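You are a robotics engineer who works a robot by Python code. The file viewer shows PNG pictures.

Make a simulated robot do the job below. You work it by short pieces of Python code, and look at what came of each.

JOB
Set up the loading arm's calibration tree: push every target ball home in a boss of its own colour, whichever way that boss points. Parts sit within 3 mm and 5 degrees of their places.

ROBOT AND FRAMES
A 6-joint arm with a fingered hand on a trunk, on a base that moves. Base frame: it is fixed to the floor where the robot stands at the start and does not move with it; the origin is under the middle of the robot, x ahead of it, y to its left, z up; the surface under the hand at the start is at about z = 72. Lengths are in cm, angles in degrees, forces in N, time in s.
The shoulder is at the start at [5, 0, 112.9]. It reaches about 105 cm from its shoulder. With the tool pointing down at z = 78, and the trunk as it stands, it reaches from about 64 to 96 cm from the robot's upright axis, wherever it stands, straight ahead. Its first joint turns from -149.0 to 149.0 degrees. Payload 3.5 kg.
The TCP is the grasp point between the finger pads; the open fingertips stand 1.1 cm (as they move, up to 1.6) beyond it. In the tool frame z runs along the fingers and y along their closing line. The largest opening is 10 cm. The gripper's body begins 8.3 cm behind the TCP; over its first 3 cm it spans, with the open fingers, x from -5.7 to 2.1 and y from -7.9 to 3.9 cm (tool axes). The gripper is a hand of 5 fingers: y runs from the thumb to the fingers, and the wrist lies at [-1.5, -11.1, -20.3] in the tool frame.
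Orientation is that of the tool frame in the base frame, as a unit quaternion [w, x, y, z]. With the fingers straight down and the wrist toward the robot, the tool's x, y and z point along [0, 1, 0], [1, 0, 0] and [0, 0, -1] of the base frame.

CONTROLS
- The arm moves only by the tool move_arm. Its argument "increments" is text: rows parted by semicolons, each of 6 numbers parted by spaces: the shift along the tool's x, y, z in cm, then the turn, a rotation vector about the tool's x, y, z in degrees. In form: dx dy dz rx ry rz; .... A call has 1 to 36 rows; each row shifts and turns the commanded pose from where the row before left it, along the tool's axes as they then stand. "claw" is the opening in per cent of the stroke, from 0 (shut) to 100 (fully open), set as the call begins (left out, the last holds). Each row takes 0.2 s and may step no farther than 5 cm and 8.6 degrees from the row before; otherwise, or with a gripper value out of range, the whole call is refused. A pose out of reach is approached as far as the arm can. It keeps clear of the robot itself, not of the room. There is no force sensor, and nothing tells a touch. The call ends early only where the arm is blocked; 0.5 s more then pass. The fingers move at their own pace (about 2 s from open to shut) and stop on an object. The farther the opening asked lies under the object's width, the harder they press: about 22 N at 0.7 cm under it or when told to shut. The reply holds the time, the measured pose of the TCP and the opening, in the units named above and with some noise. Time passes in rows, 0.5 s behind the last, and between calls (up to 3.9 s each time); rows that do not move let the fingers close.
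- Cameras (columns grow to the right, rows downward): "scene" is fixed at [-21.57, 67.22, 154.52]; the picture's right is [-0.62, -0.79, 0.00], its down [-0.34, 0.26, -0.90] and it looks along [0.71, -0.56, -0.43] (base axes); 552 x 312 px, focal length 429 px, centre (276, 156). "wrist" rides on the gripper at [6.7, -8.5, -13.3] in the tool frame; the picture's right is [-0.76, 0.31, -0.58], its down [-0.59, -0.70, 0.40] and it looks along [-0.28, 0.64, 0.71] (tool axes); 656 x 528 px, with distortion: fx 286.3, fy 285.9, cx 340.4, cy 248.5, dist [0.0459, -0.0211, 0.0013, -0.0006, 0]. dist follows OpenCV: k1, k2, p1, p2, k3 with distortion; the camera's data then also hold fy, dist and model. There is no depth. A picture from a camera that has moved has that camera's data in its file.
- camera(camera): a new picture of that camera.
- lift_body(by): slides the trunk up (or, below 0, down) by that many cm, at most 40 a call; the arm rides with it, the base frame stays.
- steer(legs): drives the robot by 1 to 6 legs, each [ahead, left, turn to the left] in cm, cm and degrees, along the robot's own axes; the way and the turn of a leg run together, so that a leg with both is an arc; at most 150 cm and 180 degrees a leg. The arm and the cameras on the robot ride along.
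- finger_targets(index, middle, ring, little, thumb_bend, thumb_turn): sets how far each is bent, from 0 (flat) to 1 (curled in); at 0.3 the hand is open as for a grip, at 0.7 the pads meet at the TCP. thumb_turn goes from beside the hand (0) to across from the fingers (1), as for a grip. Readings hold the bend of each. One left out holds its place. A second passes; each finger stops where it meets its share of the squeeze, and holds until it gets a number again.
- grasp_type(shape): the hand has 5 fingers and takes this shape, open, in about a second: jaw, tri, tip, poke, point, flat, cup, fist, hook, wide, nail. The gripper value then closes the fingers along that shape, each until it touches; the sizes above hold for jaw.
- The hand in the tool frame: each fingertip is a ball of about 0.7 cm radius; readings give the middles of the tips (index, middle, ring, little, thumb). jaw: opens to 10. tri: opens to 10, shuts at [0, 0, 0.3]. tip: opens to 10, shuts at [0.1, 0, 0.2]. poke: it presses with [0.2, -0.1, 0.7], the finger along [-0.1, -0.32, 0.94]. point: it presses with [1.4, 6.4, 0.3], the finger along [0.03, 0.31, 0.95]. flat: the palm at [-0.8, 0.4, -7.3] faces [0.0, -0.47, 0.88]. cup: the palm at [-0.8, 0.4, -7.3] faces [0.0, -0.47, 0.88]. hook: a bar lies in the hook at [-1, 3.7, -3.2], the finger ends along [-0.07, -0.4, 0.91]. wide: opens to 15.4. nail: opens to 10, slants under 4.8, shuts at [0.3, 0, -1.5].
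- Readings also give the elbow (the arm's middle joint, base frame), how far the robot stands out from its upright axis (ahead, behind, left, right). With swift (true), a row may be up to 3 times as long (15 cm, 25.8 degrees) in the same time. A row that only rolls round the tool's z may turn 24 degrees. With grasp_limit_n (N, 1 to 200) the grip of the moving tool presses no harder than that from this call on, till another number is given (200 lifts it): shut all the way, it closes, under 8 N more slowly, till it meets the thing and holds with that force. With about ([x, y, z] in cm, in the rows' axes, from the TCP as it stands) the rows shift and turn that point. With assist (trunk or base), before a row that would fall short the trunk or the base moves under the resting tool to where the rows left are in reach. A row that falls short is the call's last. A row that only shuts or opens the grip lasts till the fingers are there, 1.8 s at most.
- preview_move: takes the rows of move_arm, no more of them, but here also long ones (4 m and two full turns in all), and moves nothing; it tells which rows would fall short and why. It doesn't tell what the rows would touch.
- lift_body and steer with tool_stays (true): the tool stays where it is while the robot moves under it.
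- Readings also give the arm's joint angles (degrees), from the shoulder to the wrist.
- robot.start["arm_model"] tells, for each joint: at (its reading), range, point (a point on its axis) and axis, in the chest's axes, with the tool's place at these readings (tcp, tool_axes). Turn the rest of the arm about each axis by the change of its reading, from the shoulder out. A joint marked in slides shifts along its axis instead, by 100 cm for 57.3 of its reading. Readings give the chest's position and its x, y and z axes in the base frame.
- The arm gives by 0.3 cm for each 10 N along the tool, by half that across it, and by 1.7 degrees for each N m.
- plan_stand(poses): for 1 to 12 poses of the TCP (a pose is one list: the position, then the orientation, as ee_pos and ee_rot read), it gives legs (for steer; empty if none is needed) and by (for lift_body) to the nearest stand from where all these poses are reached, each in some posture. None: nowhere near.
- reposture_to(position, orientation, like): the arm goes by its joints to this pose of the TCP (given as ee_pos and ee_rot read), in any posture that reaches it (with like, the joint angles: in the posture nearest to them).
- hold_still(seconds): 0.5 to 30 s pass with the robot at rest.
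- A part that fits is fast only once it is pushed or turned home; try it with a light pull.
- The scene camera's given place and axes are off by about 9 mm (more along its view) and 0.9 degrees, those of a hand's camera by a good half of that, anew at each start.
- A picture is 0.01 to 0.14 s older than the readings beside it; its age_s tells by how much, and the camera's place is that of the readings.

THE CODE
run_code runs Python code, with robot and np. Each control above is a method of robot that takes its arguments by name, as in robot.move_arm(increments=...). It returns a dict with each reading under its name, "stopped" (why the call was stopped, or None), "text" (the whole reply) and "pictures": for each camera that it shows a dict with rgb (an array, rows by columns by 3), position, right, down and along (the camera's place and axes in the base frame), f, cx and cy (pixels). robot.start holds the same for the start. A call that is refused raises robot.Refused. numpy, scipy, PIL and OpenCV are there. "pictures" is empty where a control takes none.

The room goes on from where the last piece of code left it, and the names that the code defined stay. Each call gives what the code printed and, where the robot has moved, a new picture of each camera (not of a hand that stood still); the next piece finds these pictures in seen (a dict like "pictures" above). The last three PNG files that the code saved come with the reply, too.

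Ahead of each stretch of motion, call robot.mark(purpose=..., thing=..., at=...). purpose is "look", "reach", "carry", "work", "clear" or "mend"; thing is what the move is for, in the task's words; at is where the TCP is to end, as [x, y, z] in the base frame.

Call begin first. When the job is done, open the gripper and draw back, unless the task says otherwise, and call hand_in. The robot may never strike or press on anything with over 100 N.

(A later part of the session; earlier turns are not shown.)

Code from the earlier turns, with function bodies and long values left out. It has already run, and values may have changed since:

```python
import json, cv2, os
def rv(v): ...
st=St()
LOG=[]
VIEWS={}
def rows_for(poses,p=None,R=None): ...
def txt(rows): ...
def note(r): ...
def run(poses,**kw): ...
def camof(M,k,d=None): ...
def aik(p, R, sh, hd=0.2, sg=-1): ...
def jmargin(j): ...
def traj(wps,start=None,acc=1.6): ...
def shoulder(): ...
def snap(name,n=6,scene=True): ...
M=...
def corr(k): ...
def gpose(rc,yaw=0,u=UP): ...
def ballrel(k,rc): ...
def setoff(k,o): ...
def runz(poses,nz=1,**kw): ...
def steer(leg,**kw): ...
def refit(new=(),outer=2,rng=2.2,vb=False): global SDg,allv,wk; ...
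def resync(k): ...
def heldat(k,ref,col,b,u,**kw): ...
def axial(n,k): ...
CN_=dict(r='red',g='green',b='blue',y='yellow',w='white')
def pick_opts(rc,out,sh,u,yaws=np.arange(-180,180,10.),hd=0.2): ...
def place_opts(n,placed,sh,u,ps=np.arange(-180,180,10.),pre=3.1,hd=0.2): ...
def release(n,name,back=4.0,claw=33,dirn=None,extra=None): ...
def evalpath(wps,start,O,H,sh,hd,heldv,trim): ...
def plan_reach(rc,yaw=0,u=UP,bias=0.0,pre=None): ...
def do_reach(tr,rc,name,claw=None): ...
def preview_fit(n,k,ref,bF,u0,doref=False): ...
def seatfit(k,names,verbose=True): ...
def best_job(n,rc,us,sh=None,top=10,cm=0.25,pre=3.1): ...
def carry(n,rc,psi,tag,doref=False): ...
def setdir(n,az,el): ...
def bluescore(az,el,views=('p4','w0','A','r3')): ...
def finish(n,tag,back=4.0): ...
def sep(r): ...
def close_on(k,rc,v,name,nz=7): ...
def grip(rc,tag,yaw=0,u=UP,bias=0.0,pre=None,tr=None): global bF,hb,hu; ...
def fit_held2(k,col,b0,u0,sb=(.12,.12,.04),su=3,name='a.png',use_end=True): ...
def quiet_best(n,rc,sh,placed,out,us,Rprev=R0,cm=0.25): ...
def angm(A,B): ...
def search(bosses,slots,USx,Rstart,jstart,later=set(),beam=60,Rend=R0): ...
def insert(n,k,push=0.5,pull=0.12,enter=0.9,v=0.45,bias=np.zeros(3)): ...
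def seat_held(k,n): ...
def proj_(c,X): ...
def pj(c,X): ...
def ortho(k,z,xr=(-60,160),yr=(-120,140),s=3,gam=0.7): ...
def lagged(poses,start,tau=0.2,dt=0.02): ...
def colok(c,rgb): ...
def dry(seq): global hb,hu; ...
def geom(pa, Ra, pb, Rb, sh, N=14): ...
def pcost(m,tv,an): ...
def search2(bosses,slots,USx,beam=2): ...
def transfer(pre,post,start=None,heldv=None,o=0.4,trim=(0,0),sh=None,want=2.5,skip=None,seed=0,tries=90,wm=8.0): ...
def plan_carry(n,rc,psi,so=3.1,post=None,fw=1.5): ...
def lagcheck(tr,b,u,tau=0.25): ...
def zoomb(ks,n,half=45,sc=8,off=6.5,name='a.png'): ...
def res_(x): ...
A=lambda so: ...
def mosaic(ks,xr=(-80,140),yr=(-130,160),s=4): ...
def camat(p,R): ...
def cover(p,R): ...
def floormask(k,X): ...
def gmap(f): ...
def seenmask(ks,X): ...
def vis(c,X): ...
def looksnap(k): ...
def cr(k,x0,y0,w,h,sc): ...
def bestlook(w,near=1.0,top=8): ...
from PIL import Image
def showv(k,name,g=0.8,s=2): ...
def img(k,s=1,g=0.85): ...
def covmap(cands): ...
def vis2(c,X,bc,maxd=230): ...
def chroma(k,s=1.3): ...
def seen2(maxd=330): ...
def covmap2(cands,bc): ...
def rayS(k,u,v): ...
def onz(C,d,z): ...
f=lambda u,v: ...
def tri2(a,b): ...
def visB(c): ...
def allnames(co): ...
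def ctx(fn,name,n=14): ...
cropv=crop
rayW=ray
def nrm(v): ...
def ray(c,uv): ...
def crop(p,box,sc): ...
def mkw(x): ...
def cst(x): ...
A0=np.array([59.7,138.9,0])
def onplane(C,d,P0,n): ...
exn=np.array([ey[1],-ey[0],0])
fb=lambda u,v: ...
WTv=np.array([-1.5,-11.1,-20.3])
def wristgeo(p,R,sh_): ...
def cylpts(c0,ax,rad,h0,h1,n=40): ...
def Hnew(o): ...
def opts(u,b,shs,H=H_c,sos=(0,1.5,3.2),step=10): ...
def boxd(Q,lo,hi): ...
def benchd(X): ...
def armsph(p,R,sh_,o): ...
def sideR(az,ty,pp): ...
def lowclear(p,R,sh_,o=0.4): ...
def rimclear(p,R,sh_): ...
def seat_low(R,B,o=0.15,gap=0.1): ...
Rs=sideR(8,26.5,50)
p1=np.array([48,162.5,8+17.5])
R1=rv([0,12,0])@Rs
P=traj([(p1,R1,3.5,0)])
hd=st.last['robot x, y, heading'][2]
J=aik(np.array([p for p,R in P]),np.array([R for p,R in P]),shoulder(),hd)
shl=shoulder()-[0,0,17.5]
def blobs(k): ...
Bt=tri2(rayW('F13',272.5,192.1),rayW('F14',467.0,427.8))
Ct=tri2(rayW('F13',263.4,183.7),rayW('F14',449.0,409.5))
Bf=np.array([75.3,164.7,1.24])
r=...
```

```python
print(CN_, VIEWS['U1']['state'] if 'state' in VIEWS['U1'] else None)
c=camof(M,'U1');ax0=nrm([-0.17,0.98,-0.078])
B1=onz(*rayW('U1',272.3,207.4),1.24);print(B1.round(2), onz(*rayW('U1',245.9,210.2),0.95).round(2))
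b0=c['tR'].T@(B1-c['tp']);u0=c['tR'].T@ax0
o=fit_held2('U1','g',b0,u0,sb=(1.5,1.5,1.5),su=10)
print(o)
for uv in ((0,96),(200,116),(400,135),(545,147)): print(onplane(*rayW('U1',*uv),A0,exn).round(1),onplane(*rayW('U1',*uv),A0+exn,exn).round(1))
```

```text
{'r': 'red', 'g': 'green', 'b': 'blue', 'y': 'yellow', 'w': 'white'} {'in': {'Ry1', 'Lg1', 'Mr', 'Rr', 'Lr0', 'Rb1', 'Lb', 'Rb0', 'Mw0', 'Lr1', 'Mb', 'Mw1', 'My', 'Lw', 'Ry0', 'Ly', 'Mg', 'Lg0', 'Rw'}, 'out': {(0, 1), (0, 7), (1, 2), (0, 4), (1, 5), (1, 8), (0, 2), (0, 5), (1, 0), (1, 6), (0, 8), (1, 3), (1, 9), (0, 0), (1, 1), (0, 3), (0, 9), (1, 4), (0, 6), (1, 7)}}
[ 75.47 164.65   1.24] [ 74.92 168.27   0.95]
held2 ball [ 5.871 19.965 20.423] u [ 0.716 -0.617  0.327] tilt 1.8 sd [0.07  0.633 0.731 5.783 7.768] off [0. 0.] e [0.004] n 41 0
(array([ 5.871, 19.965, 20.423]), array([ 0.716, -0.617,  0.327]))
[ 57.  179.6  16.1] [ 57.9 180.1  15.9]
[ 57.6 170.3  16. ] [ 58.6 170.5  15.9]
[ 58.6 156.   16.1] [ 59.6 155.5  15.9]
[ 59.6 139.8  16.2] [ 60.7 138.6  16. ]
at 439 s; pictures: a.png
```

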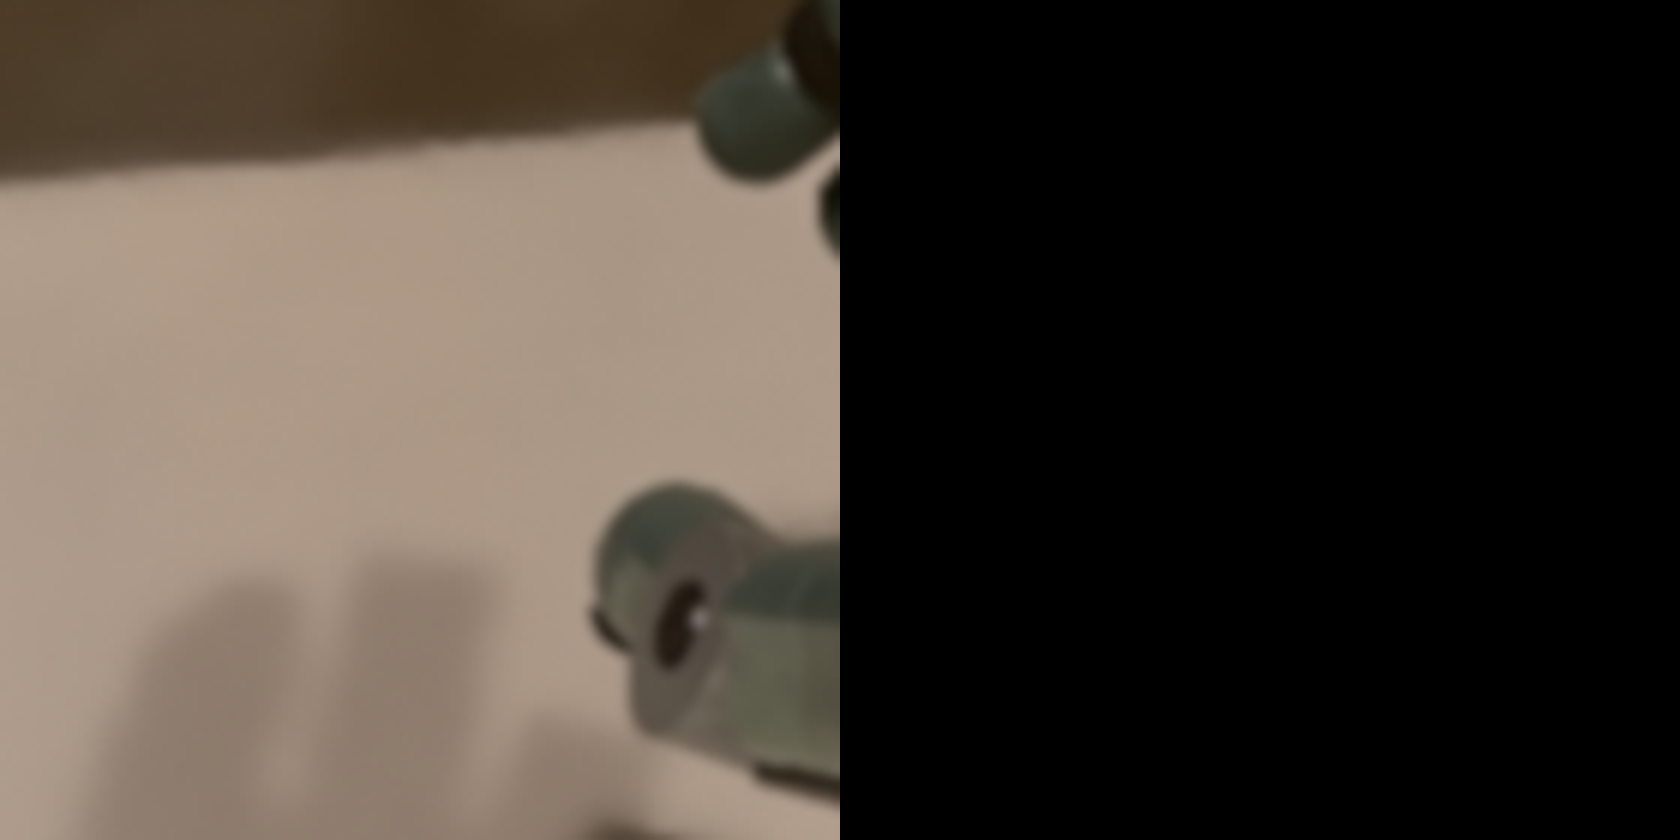

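```python
Bf=np.array([75.4,164.68,1.24]);sh=shoulder()
pg,dz=seat_low(Rs,Bf);print(pg.round(2),dz)
def pitchW(p,R,deg):
    W=p+R@WTv;Q=rv([0,deg,0]);return W+Q@(p-W),Q@R
pp_,Rp_=pitchW(pg,Rs,-4.0);pp_=pp_+[-2.0,0,0]
P=traj([(np.array([59,163.4,4.6]),rv([0,2,0])@Rs,2.4,6),(pp_+[-5,-0.2,0.1],Rp_,2.0,3),(pp_,Rp_,1.3,0)])
J=aik(np.array([p for p,R in P]),np.array([R for p,R in P]),sh,hd)
for (p,R),j_ in zip(P,J): print(p.round(1),lowclear(p,R,sh,0.2),'rim %.1f'%rimclear(p,R,sh),j_.round(0))
rows,_,_=rows_for(P);pv=robot.preview_move(increments=txt(rows));print(pv['text'])
```

```text
[ 75.22 164.58   2.06] 0.630519910933948
[ 49.1 162.6   7.7] {'tips': array([7.7 , 6.74, 5.95]), 'floor': (7.01, 'hand', 30), 'bench': (7.72, 'hand')} rim 1.1 [-74.  53.   0.   6. -75. -62. 156.]
[ 51.2 162.8   7. ] {'tips': array([7.12, 6.14, 5.25]), 'floor': (6.24, 'hand', 30), 'bench': (6.44, 'hand')} rim 0.8 [-72.  52.   0.   7. -79. -62. 158.]
[ 53.4 162.9   6.3] {'tips': array([6.52, 5.53, 4.53]), 'floor': (5.45, 'hand', 30), 'bench': (5.48, 'hand')} rim 0.6 [-71.  52.   0.   8. -82. -61. 159.]
[ 55.5 163.1   5.7] {'tips': array([5.97, 4.97, 3.87]), 'floor': (4.7, 'hand', 30), 'bench': (4.57, 'hand')} rim 0.3 [-69.  51.   0.   9. -85. -61. 160.]
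[ 57.6 163.3   5.2] {'tips': array([5.5 , 4.49, 3.3 ]), 'floor': (4.06, 'hand', 30), 'bench': (3.75, 'hand')} rim 0.2 [-67.  51.   0.  10. -88. -60. 161.]
[ 59.6 163.5   4.8] {'tips': array([5.12, 4.1 , 2.83]), 'floor': (3.53, 'hand', 30), 'bench': (3.12, 'hand')} rim 0.1 [-65.  51.   0.  10. -91. -60. 162.]
[ 61.6 163.7   4.4] {'tips': array([4.83, 3.8 , 2.45]), 'floor': (3.09, 'hand', 30), 'bench': (2.94, 'hand')} rim 0.2 [-63.  51.   0.  11. -93. -59. 163.]
[ 63.5 163.9   4.2] {'tips': array([4.63, 3.59, 2.18]), 'floor': (2.77, 'hand', 30), 'bench': (3.16, 'hand')} rim 0.3 [-62.  51.   0.  12. -95. -59. 164.]
[ 65.3 164.    4. ] {'tips': array([4.49, 3.44, 1.97]), 'floor': (2.51, 'hand', 30), 'bench': (3.43, 'hand')} rim 0.4 [-60.  51.   0.  12. -97. -58. 164.]
[ 67.1 164.2   3.8] {'tips': array([4.36, 3.31, 1.79]), 'floor': (2.29, 'hand', 30), 'bench': (3.67, 'hand')} rim 0.6 [-59.  51.   0.  13. -99. -58. 165.]
[ 68.8 164.3   3.7] {'tips': array([4.28, 3.22, 1.67]), 'floor': (2.14, 'hand', 30), 'bench': (3.27, 'cam')} rim 0.8 [ -58.   51.    0.   14. -100.  -57.  165.]
[ 70.2 164.4   3.7] {'tips': array([4.22, 3.16, 1.59]), 'floor': (2.04, 'hand', 30), 'bench': (2.43, 'cam')} rim 1.0 [ -57.   52.    0.   14. -101.  -56.  165.]
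[ 71.5 164.5   3.6] {'tips': array([4.18, 3.13, 1.55]), 'floor': (2.0, 'hand', 30), 'bench': (1.88, 'cam')} rim 1.3 [ -56.   52.    0.   14. -102.  -56.  165.]
[ 72.8 164.5   3.6] {'tips': array([4.16, 3.1 , 1.53]), 'floor': (1.97, 'hand', 30), 'bench': (1.66, 'cam')} rim 1.5 [ -55.   52.    0.   15. -103.  -55.  165.]
[ 73.7 164.6   3.6] {'tips': array([4.14, 3.08, 1.51]), 'floor': (1.95, 'hand', 30), 'bench': (1.68, 'cam')} rim 1.8 [ -54.   53.    0.   15. -103.  -54.  164.]
every row is in reach
fingertips at the last pose, as now bent (base frame): [[75.8, 164.1, 5.4], [75.6, 162.7, 4.4], [69.4, 161.9, 4.3], [68.8, 160.8, 4.3], [72.2, 165.7, 2.6]]
at 439 s; pictures: scene, wrist
```

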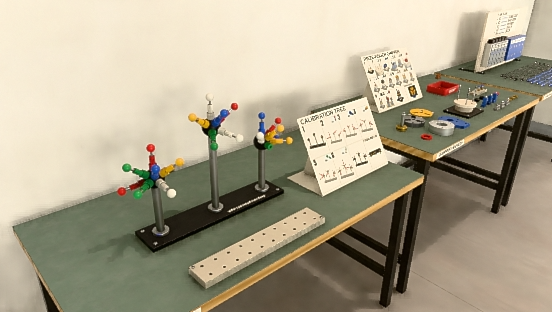

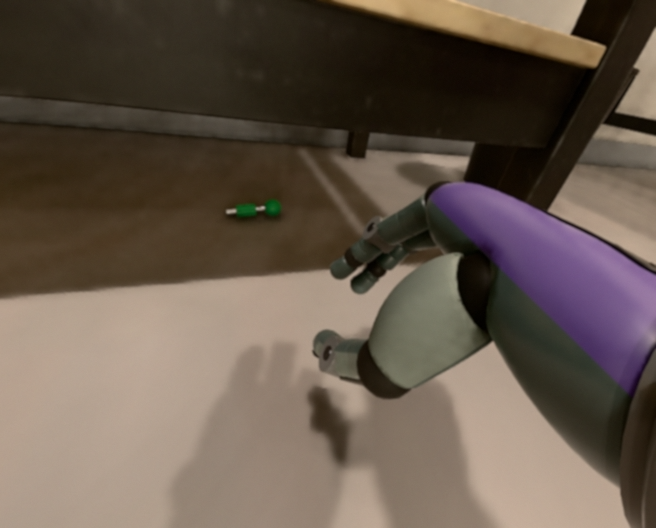

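```python
pp_,Rp_=pitchW(pg,Rs,-3.6);pp_=pp_+[-2.0,0.1,-0.25]
P=traj([(np.array([59,163.5,4.6]),rv([0,2,0])@Rs,2.2,6),(pp_+[-5,-0.2,0.1],Rp_,1.8,3),(pp_,Rp_,1.2,0)])
r=run(P)
snap('U2',8);print(blobs('U2'),r['fingertips'])
def fitpart(k,B0,A0_,sb=0.8,su=8):
    c=camof(M,k);b,u=fit_held2(k,'g',c['tR'].T@(B0-c['tp']),c['tR'].T@A0_,sb=(sb,)*3,su=su);B=c['tp']+c['tR']@b;A=c['tR']@u
    print('ball',B.round(2),'axis',A.round(3),'az %.1f'%np.degrees(np.arctan2(A[1],A[0])));return B,A
B2,A2=fitpart('U2',Bf,ax0)
```

```text
t 442.6 pos [73.69, 164.62, 3.52] err [ 0.002 -0.061  0.341] rot err [-0.38  0.52 -0.31] gap 3.26 j [-53.7, 52.4, 0.0, 15.1, -103.5, -54.2, 165.0] chest [11.64, 114.05, 55.33] STOP: None
[([333.0, 319.6], 759), ([276.6, 337.5], 1290), ([313.4, 341.1], 17)] [[0.86, 2.28, 0.42], [-0.91, 2.45, 0.37], [-2.41, -1.71, -4.09], [-3.31, -1.59, -4.89], [0.08, -2.44, 0.33]]
held2 ball [-1.253  0.266  3.021] u [ 0.73  -0.609  0.312] tilt 2.3 sd [0.056 0.071 0.114 1.187 0.672] off [0. 0.] e [0.022] n 117 0
ball [ 75.79 164.58   1.  ] axis [-0.132  0.989 -0.073] az 97.6
at 443 s; pictures: scene, wrist, a.png
```

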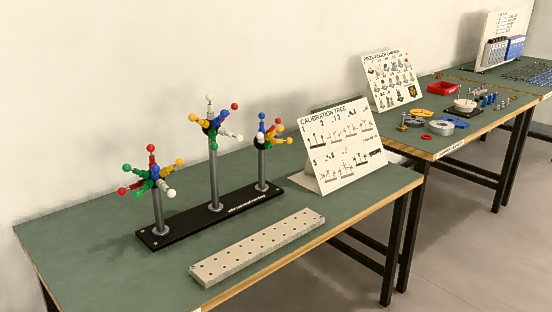

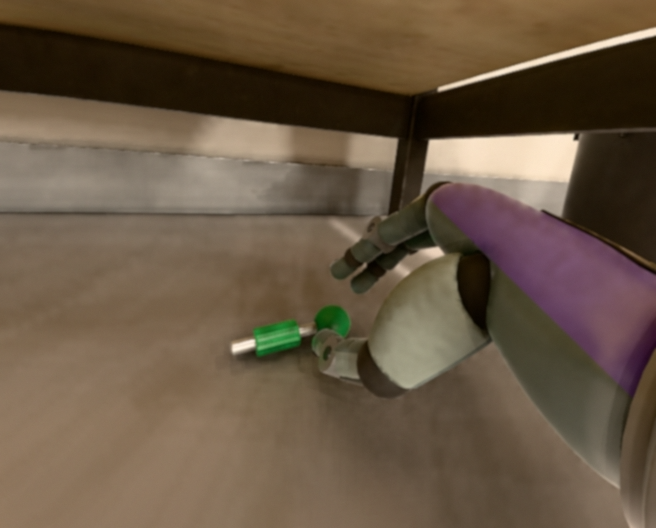

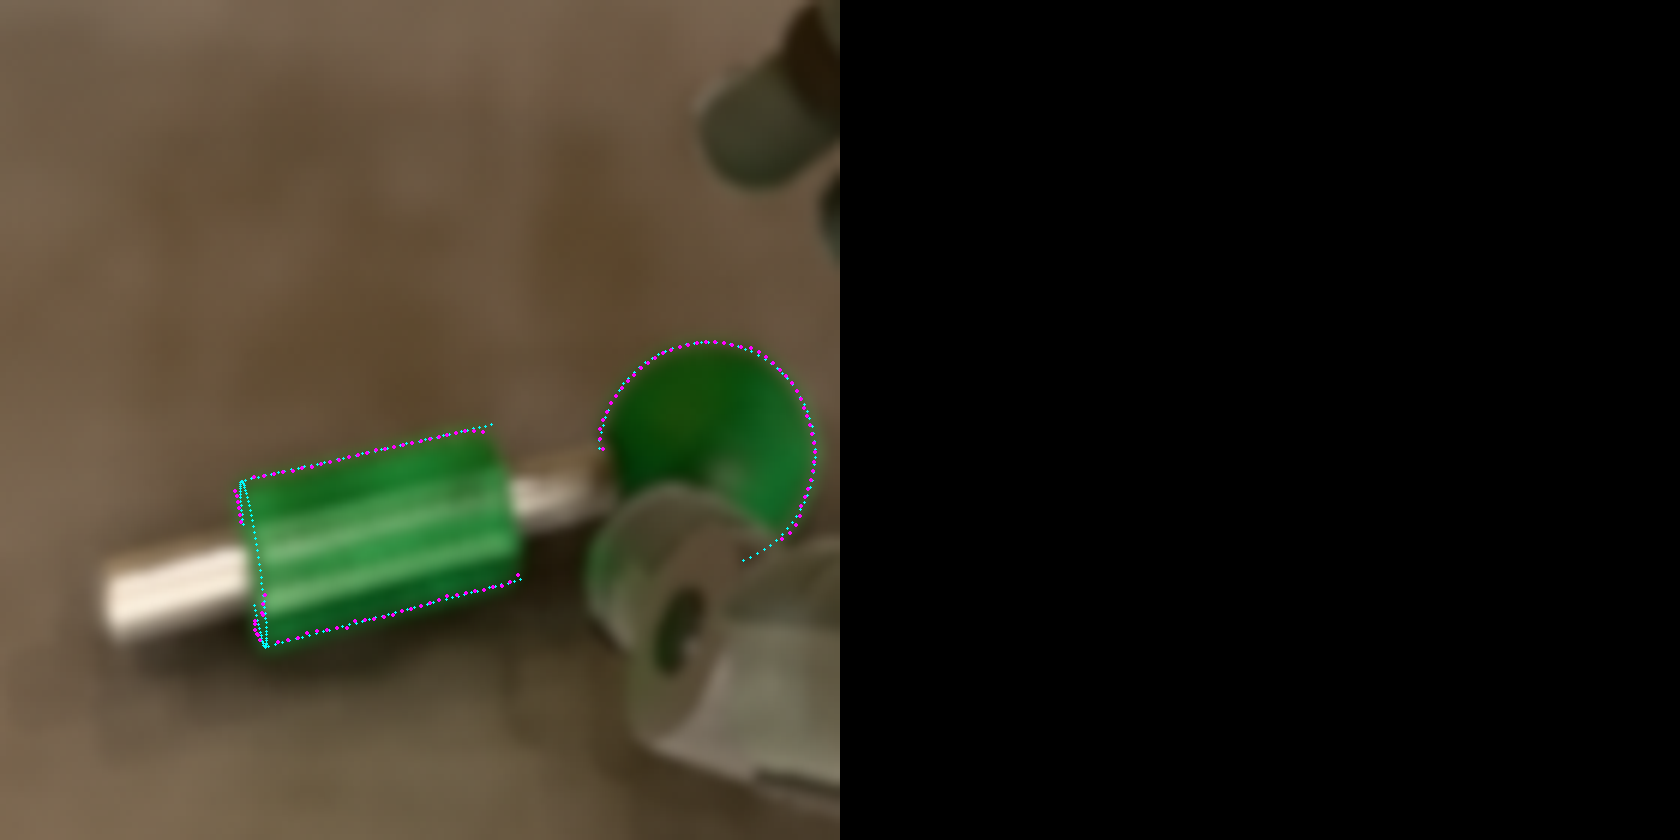

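```python
Bq=np.array([75.72,164.62,1.07]);cf=corr('U2')
bt=np.array([-0.55,-0.08,0.54]);pgr=Bq-Rs@bt
print('TCP over floor',pgr[2]+0.17,lowclear(pgr+[0,0,0.17],Rs,sh,0.5))
P=traj([(*cf((pgr+[-0.25,0,0.85],rv([0,-2,0])@Rs)),0.7,0.5),(*cf((pgr,Rs)),0.4,0)]);print(len(P))
r=run(P);snap('U3',6)
B3,A3=fitpart('U3',Bq,A2,0.3,4)
c=camof(M,'U3');print('ball in tool',(c['tR'].T@(B3-c['tp'])).round(2))
```

```text
TCP over floor 1.9622869476822569 {'tips': array([ 2.52,  1.49, -0.16]), 'floor': (0.58, 'hand', 30), 'bench': (2.25, 'cam')}
6
t 444.3 pos [75.58, 164.66, 2.14] err [ 0.049 -0.23   0.689] rot err [-0.49  0.39 -0.3 ] gap 3.34 j [-52.1, 53.3, 0.0, 15.8, -99.3, -50.5, 161.2] chest [11.63, 114.04, 55.33] STOP: None
held2 ball [-0.823 -0.069  0.895] u [ 0.723 -0.623  0.299] tilt 1.1 sd [0.048 0.053 0.079 0.966 0.543] off [0. 0.] e [0.053] n 139 0
ball [ 75.95 164.35   1.02] axis [-0.15   0.986 -0.068] az 98.7
ball in tool [-0.82 -0.07  0.89]
at 444 s; pictures: scene, wrist, a.png
```

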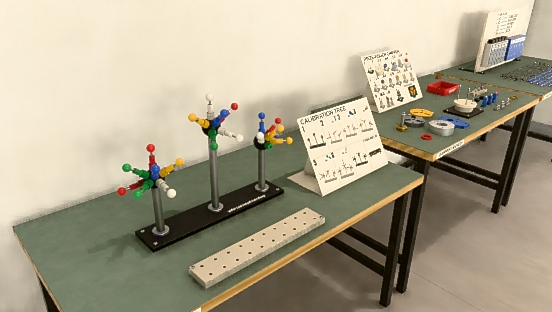

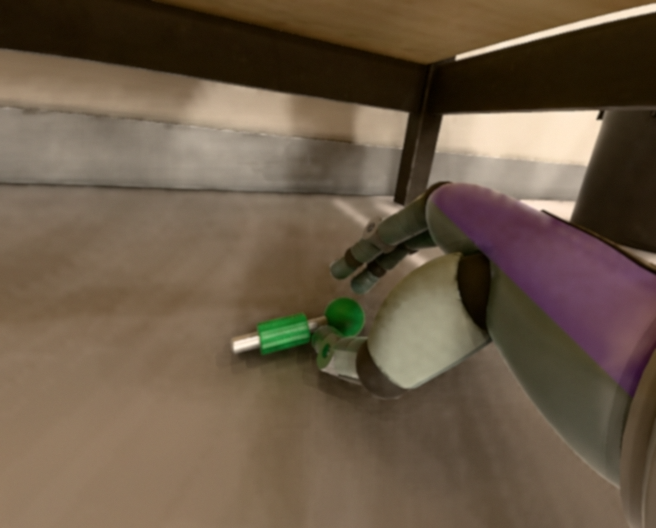

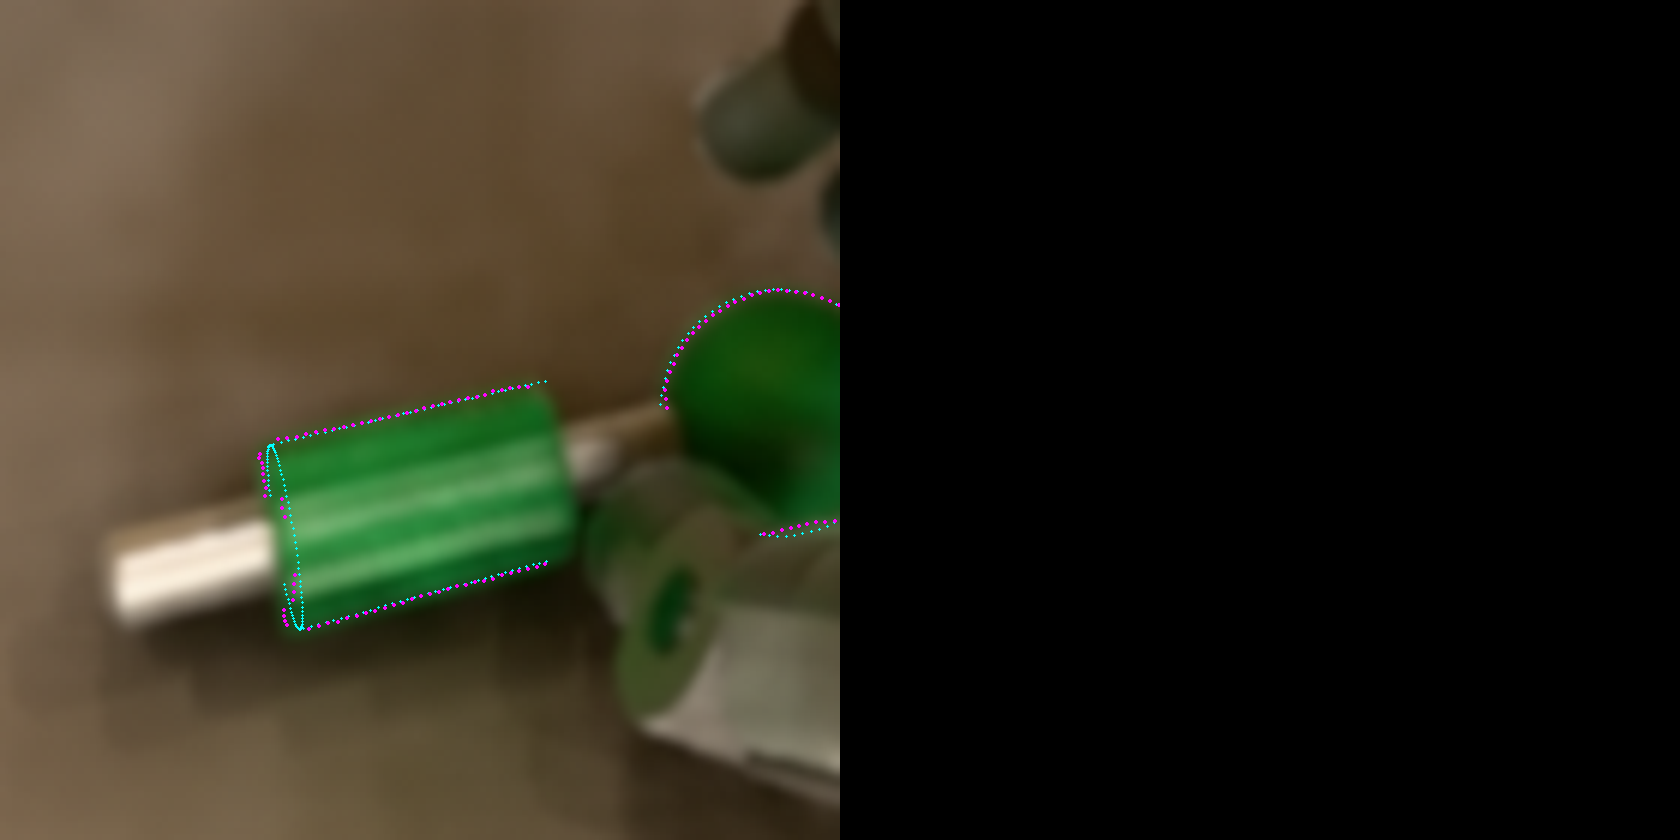

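```python
print(st.last['fingertips'],st.last['bend'],LOG[-2]['bend'])
r_=robot.camera(camera='wrist');print(r_.get('ee_pos'),r_.get('fingertips'))
Image.fromarray(np.hstack([cropv('U2',280,280,130,130,7,0.6),cropv('U3',280,280,130,130,7,0.6)])).save('a.png')
c=camof(M,'U3');T_=np.array(st.last['fingertips']);print('tips rel. ball (base axes)',((c['tp']+T_@c['tR'].T)-B3).round(2))
```

```text
[[0.86, 2.28, 0.42], [-0.91, 2.45, 0.37], [-2.41, -1.71, -4.09], [-3.31, -1.59, -4.89], [0.17, -2.27, 0.22]] [0.57, 0.57, 0.94, 0.96, 0.57, 1.0] [0.57, 0.57, 0.94, 0.96, 0.57, 1.0]
None None
tips rel. ball (base axes) [[ 1.76  0.04  2.34]
 [ 1.54 -1.48  1.44]
 [-4.68 -2.23  1.77]
 [-5.26 -3.29  1.86]
 [-1.91  1.63  0.05]]
at 444 s; pictures: a.png
```

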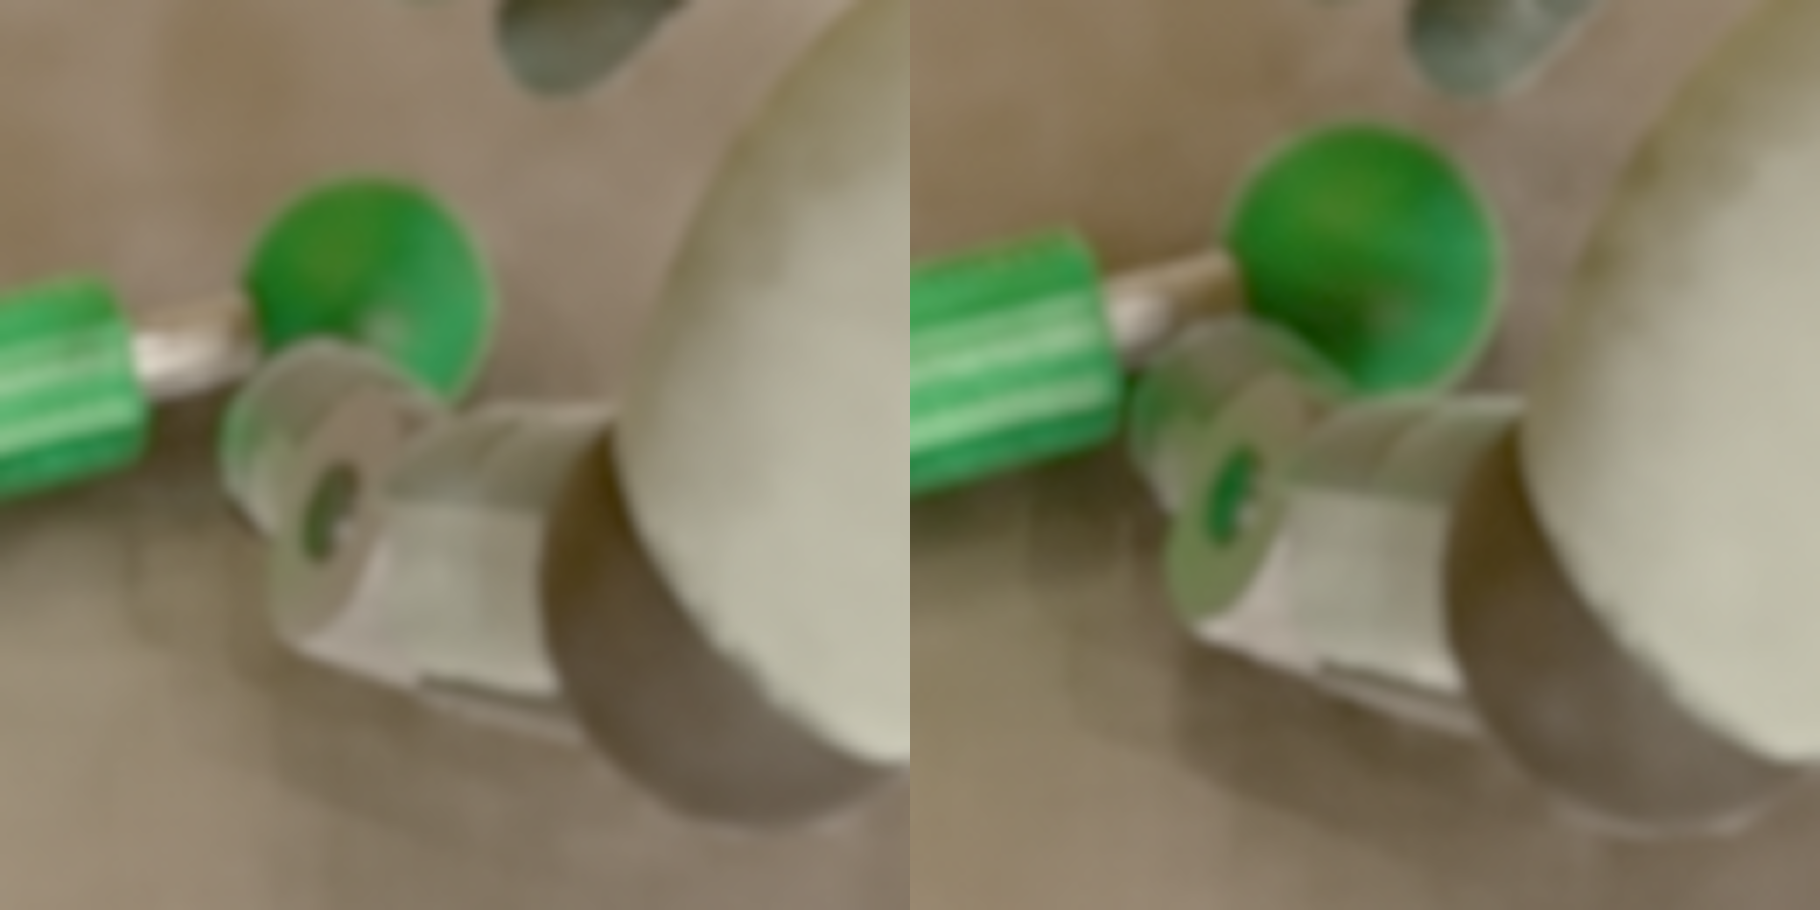

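```python
pz=(st.p+[0,0,0.27],st.R)
r=run([pz]*9,claw=0,grasp_limit_n=4.5)
print(r['fingertips'],r['bend'])
snap('U4',5);B4,A4=fitpart('U4',B3,A3,0.4,5)
c=camof(M,'U4');T_=np.array(r['fingertips']);Q_=(c['tp']+T_@c['tR'].T)-B4;print('tips rel. ball',Q_.round(2),np.linalg.norm(Q_,axis=1).round(2))
Image.fromarray(np.hstack([cropv('U3',220,230,180,160,5,0.6),cropv('U4',220,230,180,160,5,0.6)])).save('b.png')
```

```text
t 446.7 pos [75.62, 164.76, 2.21] err [ 0.089 -0.13   0.489] rot err [-0.43  0.3  -0.31] gap 1.72 j [-52.1, 53.4, 0.0, 15.8, -99.3, -50.6, 161.1] chest [11.64, 114.05, 55.33] STOP: None
[[0.95, 1.02, 0.34], [-0.75, 1.5, 0.42], [-2.33, -1.86, -4.54], [-3.27, -1.66, -5.32], [0.01, -1.69, 0.21]] [0.69, 0.63, 0.96, 0.99, 0.63, 1.0]
held2 ball [-0.883 -0.308  1.004] u [ 0.709 -0.641  0.294] tilt 1.4 sd [0.08  0.112 0.179 0.944 0.781] off [0. 0.] e [0.004] n 49 0
ball [ 75.87 164.56   0.88] axis [-0.169  0.982 -0.082] az 99.8
tips rel. ball [[ 0.9   0.59  2.1 ]
 [ 1.01 -0.98  1.29]
 [-4.95 -2.35  2.29]
 [-5.46 -3.48  2.38]
 [-1.39  1.11  0.44]] [2.36 1.91 5.94 6.89 1.83]
at 447 s; pictures: scene, wrist, a.png, b.png
```

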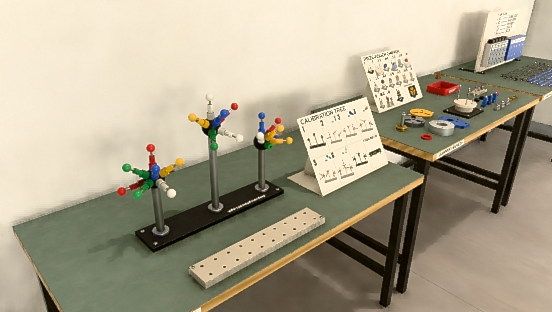

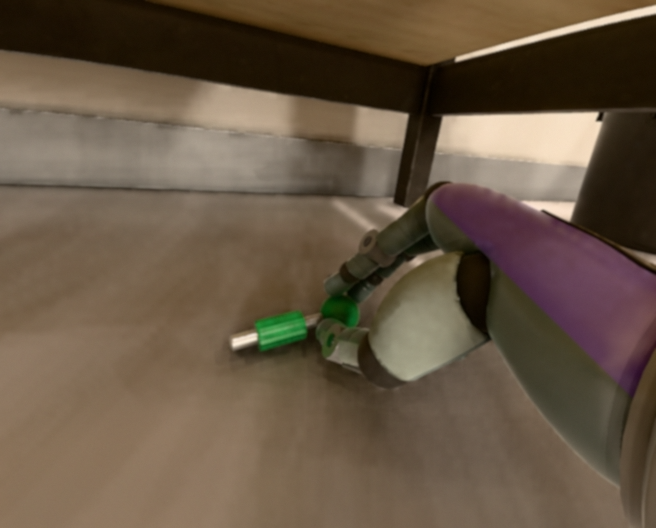

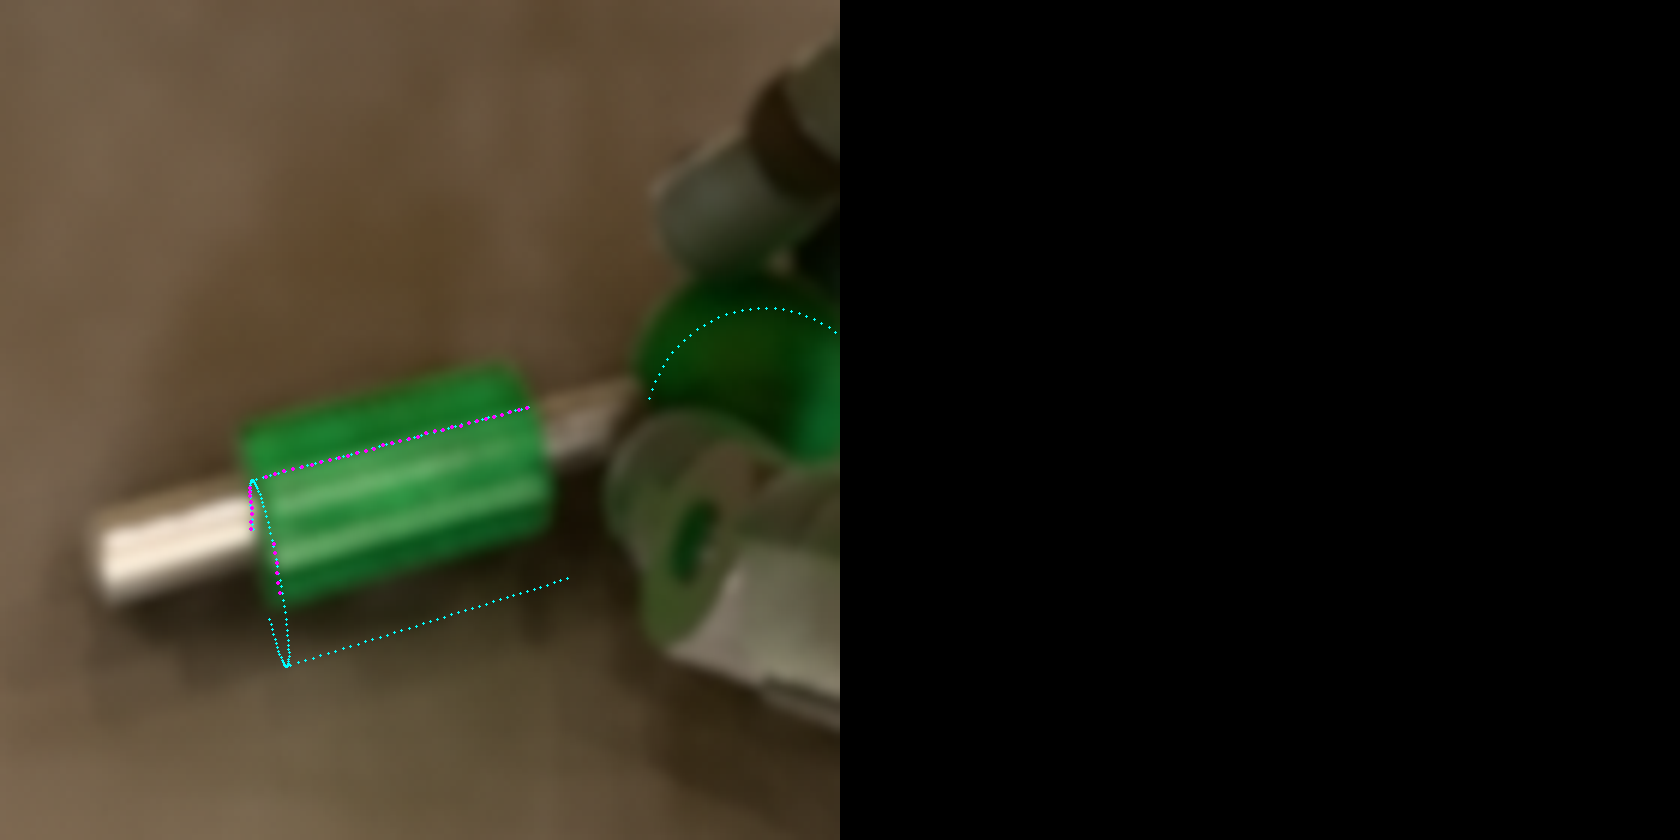

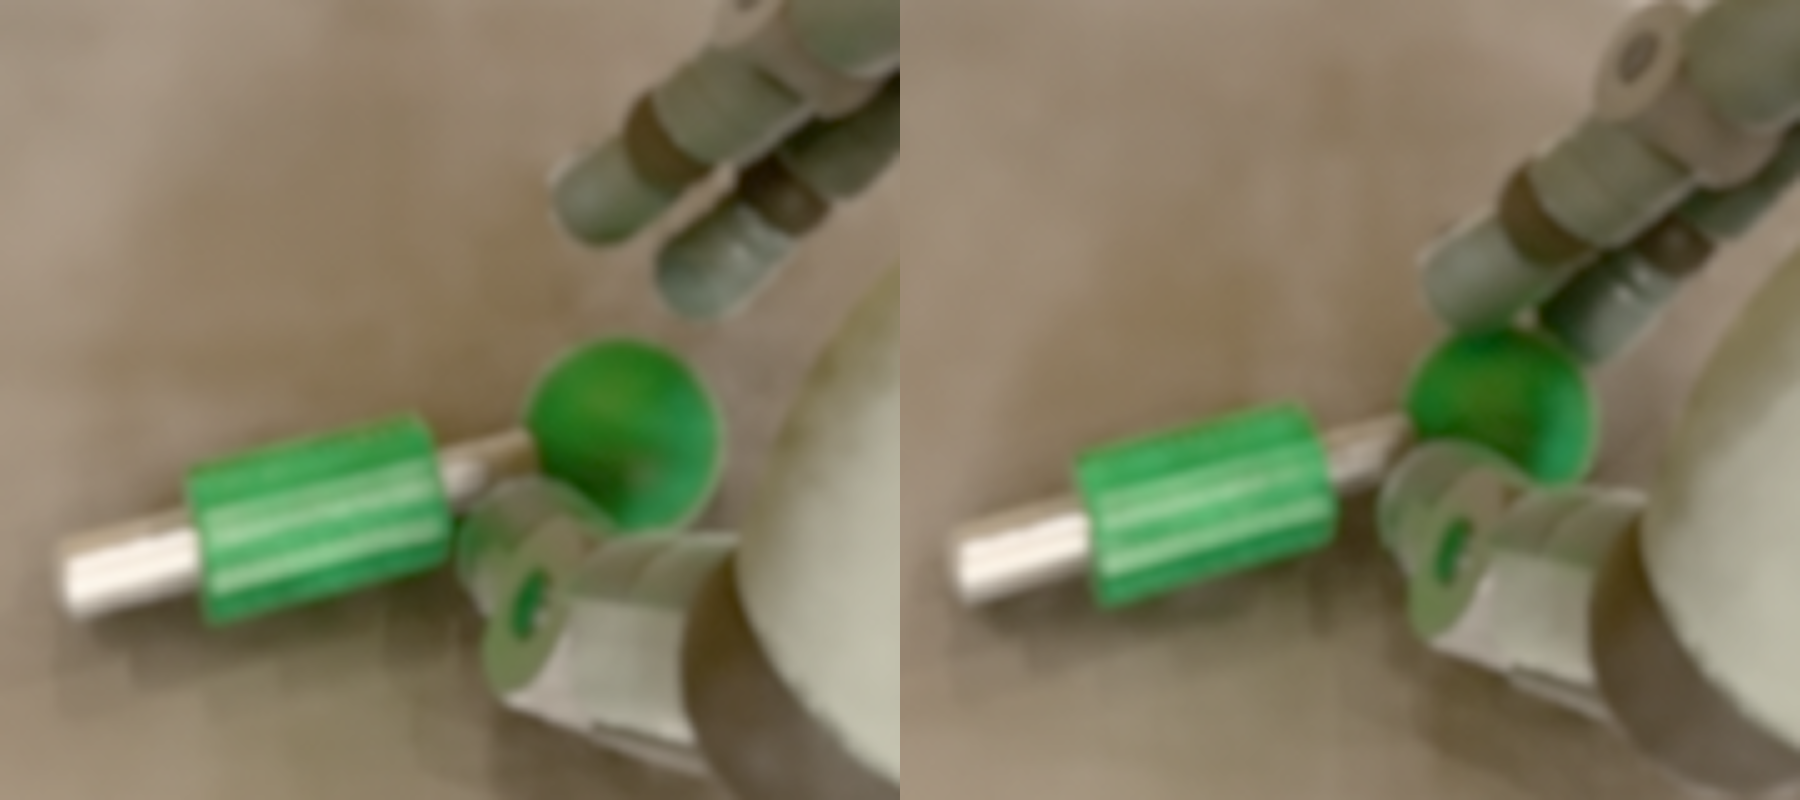

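```python
def ballpx(k):
    f_=VIEWS[k]['rgb'].astype(np.float32);g_=(f_[...,1]-f_[...,0])/(f_[...,1]+8)
    nl,lab,stt,cen=cv2.connectedComponentsWithStats((g_>0.33).astype(np.uint8));return [(c_.round(1).tolist(),int(a_[4])) for c_,a_ in zip(cen[1:],stt[1:]) if a_[4]>60]
bp0=ballpx('U4');print(bp0)
bh=np.array([-0.7,0.0,0.85]);Bc=st.p+st.R@bh;Rc=st.R.copy()
def dragpose(dx,dy,dzz,pit):
    R=rv([0,pit,0])@Rc;return (Bc+[dx,dy,dzz]-R@bh,R)
P1=traj([(*dragpose(-0.5,0,0.2,0),0.5,0.3),(*dragpose(-6,0,0.2,0),1.0,0)])
P2=traj([(*dragpose(-11,0.3,0.25,3),1.5,3),(*dragpose(-24.5,1.5,0.3,19),1.6,0)],start=P1[-1])
J=aik(np.array([p for p,R in P1+P2]),np.array([R for p,R in P1+P2]),sh,hd)
for (p,R),j_ in list(zip(P1+P2,J))[::2]: print(p.round(1),lowclear(p+[0,0,0.4],R,sh,0.0),'rim %.1f'%rimclear(p,R,sh),j_.round(0))
robot.mark(purpose='mend',thing='dropped green target ball (draw it out from under the shelf)',at=[float(v) for v in P2[-1][0]])
r=run(P1);snap('U5',4);bp1=ballpx('U5');print(bp1,r['fingertips'])
Image.fromarray(np.hstack([cropv('U4',220,230,180,160,5,0.6),cropv('U5',220,230,180,160,5,0.6)])).save('b.png')
```

```text
[([341.4, 309.3], 910), ([280.8, 330.1], 1477)]
[ 75.  164.9   1.9] {'tips': array([2.61, 1.58, 0.41]), 'floor': (1.05, 'hand', 32), 'bench': (1.76, 'cam')} rim 2.3 [-53.  53.   0.  16. -98. -51. 161.]
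[ 73.2 164.9   1.9] {'tips': array([2.64, 1.61, 0.44]), 'floor': (1.08, 'hand', 32), 'bench': (1.73, 'cam')} rim 1.9 [-54.  53.   0.  15. -98. -52. 161.]
[ 71.3 164.9   1.9] {'tips': array([2.64, 1.61, 0.44]), 'floor': (1.08, 'hand', 32), 'bench': (1.82, 'cam')} rim 1.5 [-55.  52.   0.  15. -97. -53. 162.]
[ 69.5 164.9   1.9] {'tips': array([2.64, 1.61, 0.44]), 'floor': (1.08, 'hand', 32), 'bench': (2.52, 'cam')} rim 1.1 [-57.  52.   0.  14. -96. -54. 162.]
[ 67.1 165.    2. ] {'tips': array([2.63, 1.61, 0.5 ]), 'floor': (1.21, 'hand', 32), 'bench': (3.75, 'cam')} rim 1.0 [-59.  52.   0.  14. -94. -55. 161.]
[ 64.2 165.2   2. ] {'tips': array([2.59, 1.58, 0.59]), 'floor': (1.39, 'hand', 32), 'bench': (4.32, 'hand')} rim 0.9 [-61.  52.   0.  13. -90. -55. 160.]
[ 61.3 165.5   2. ] {'tips': array([2.51, 1.53, 0.69]), 'floor': (1.62, 'hand', 32), 'bench': (4.34, 'hand')} rim 1.0 [-64.  52.   0.  12. -85. -56. 157.]
[ 58.3 165.8   2. ] {'tips': array([2.42, 1.47, 0.8 ]), 'floor': (1.87, 'hand', 32), 'bench': (4.74, 'hand')} rim 1.2 [-66.  53.   0.  11. -80. -56. 155.]
[ 55.4 166.    2.1] {'tips': array([2.33, 1.41, 0.91]), 'floor': (2.12, 'hand', 32), 'bench': (5.85, 'hand')} rim 1.4 [-68.  53.   0.  11. -74. -56. 153.]
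[ 52.4 166.3   2.1] {'tips': array([2.23, 1.35, 1.03]), 'floor': (2.37, 'hand', 32), 'bench': (7.43, 'hand')} rim 1.7 [-70.  54.   0.  10. -69. -56. 150.]
t 448.6 pos [69.51, 164.68, 2.43] err [-0.021 -0.21   0.508] rot err [-0.43  0.3  -0.31] gap 1.62 j [-56.8, 51.8, 0.0, 14.1, -97.3, -54.5, 162.5] chest [11.64, 114.05, 55.33] STOP: None
[([341.5, 308.5], 847), ([281.0, 330.4], 1458)] [[0.88, 0.93, 0.18], [-0.75, 1.5, 0.42], [-2.26, -1.9, -4.89], [-3.16, -1.7, -5.69], [-0.01, -1.68, 0.34]]
at 449 s; pictures: scene, wrist, b.png
```

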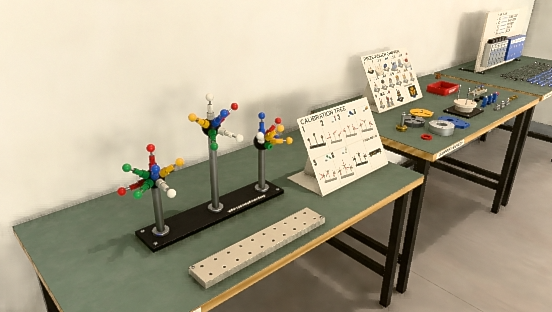

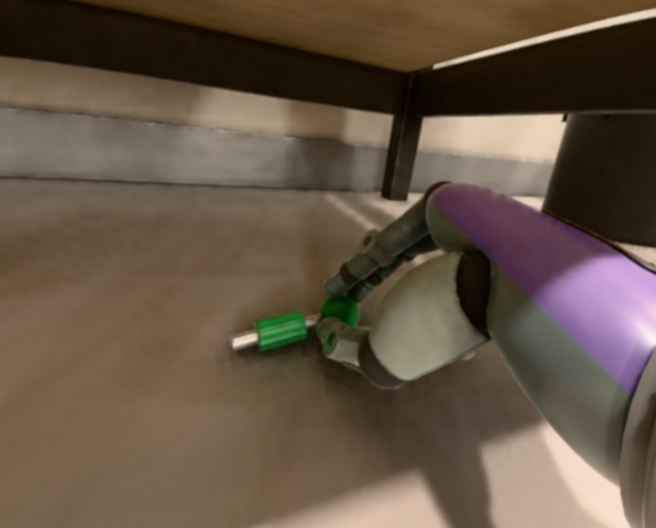

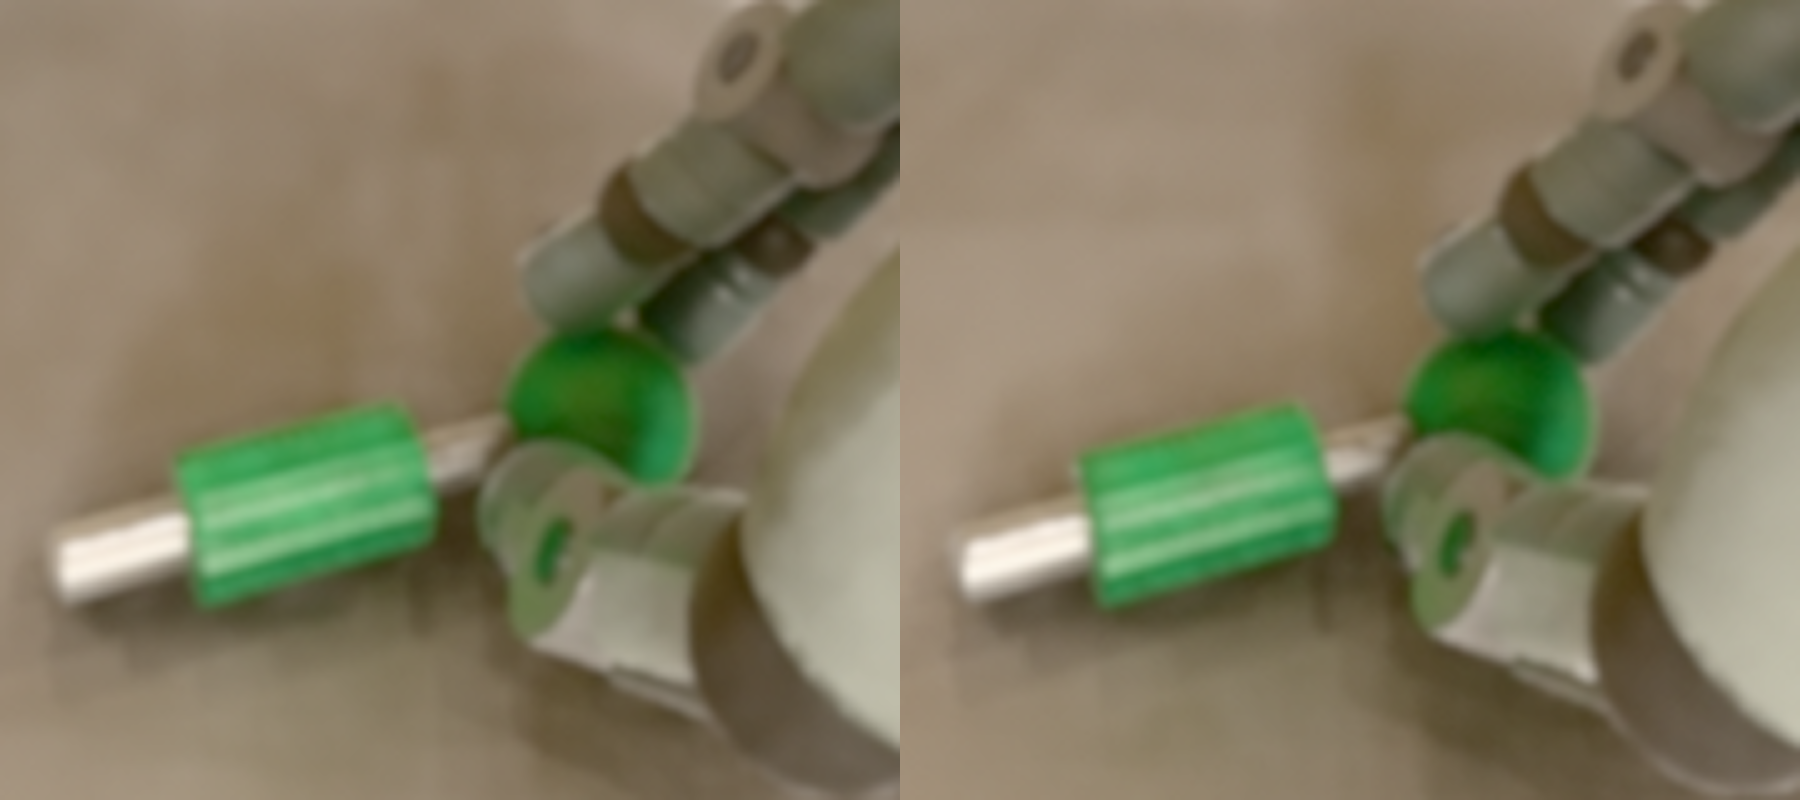

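```python
r=run(P2);snap('U6',6);print(ballpx('U6'),r['fingertips'])
Image.fromarray(np.hstack([cropv('U5',220,230,180,160,5,0.6),cropv('U6',220,230,180,160,5,0.6)])).save('b.png')
```

```text
t 451.7 pos [51.4, 166.23, 2.22] err [ 0.025 -0.16   0.12 ] rot err [-0.44  0.13  0.05] gap 0.03 j [-71.1, 53.7, 0.0, 9.6, -67.7, -56.8, 150.1] chest [11.62, 114.05, 55.33] STOP: None
[([269.8, 193.4], 549), ([309.6, 199.0], 519)] [[0.82, 0.63, 0.25], [-0.95, 0.29, 0.38], [-2.44, -1.88, -4.84], [-3.19, -1.76, -5.78], [0.09, -0.43, 0.36]]
at 452 s; pictures: scene, wrist, b.png
```

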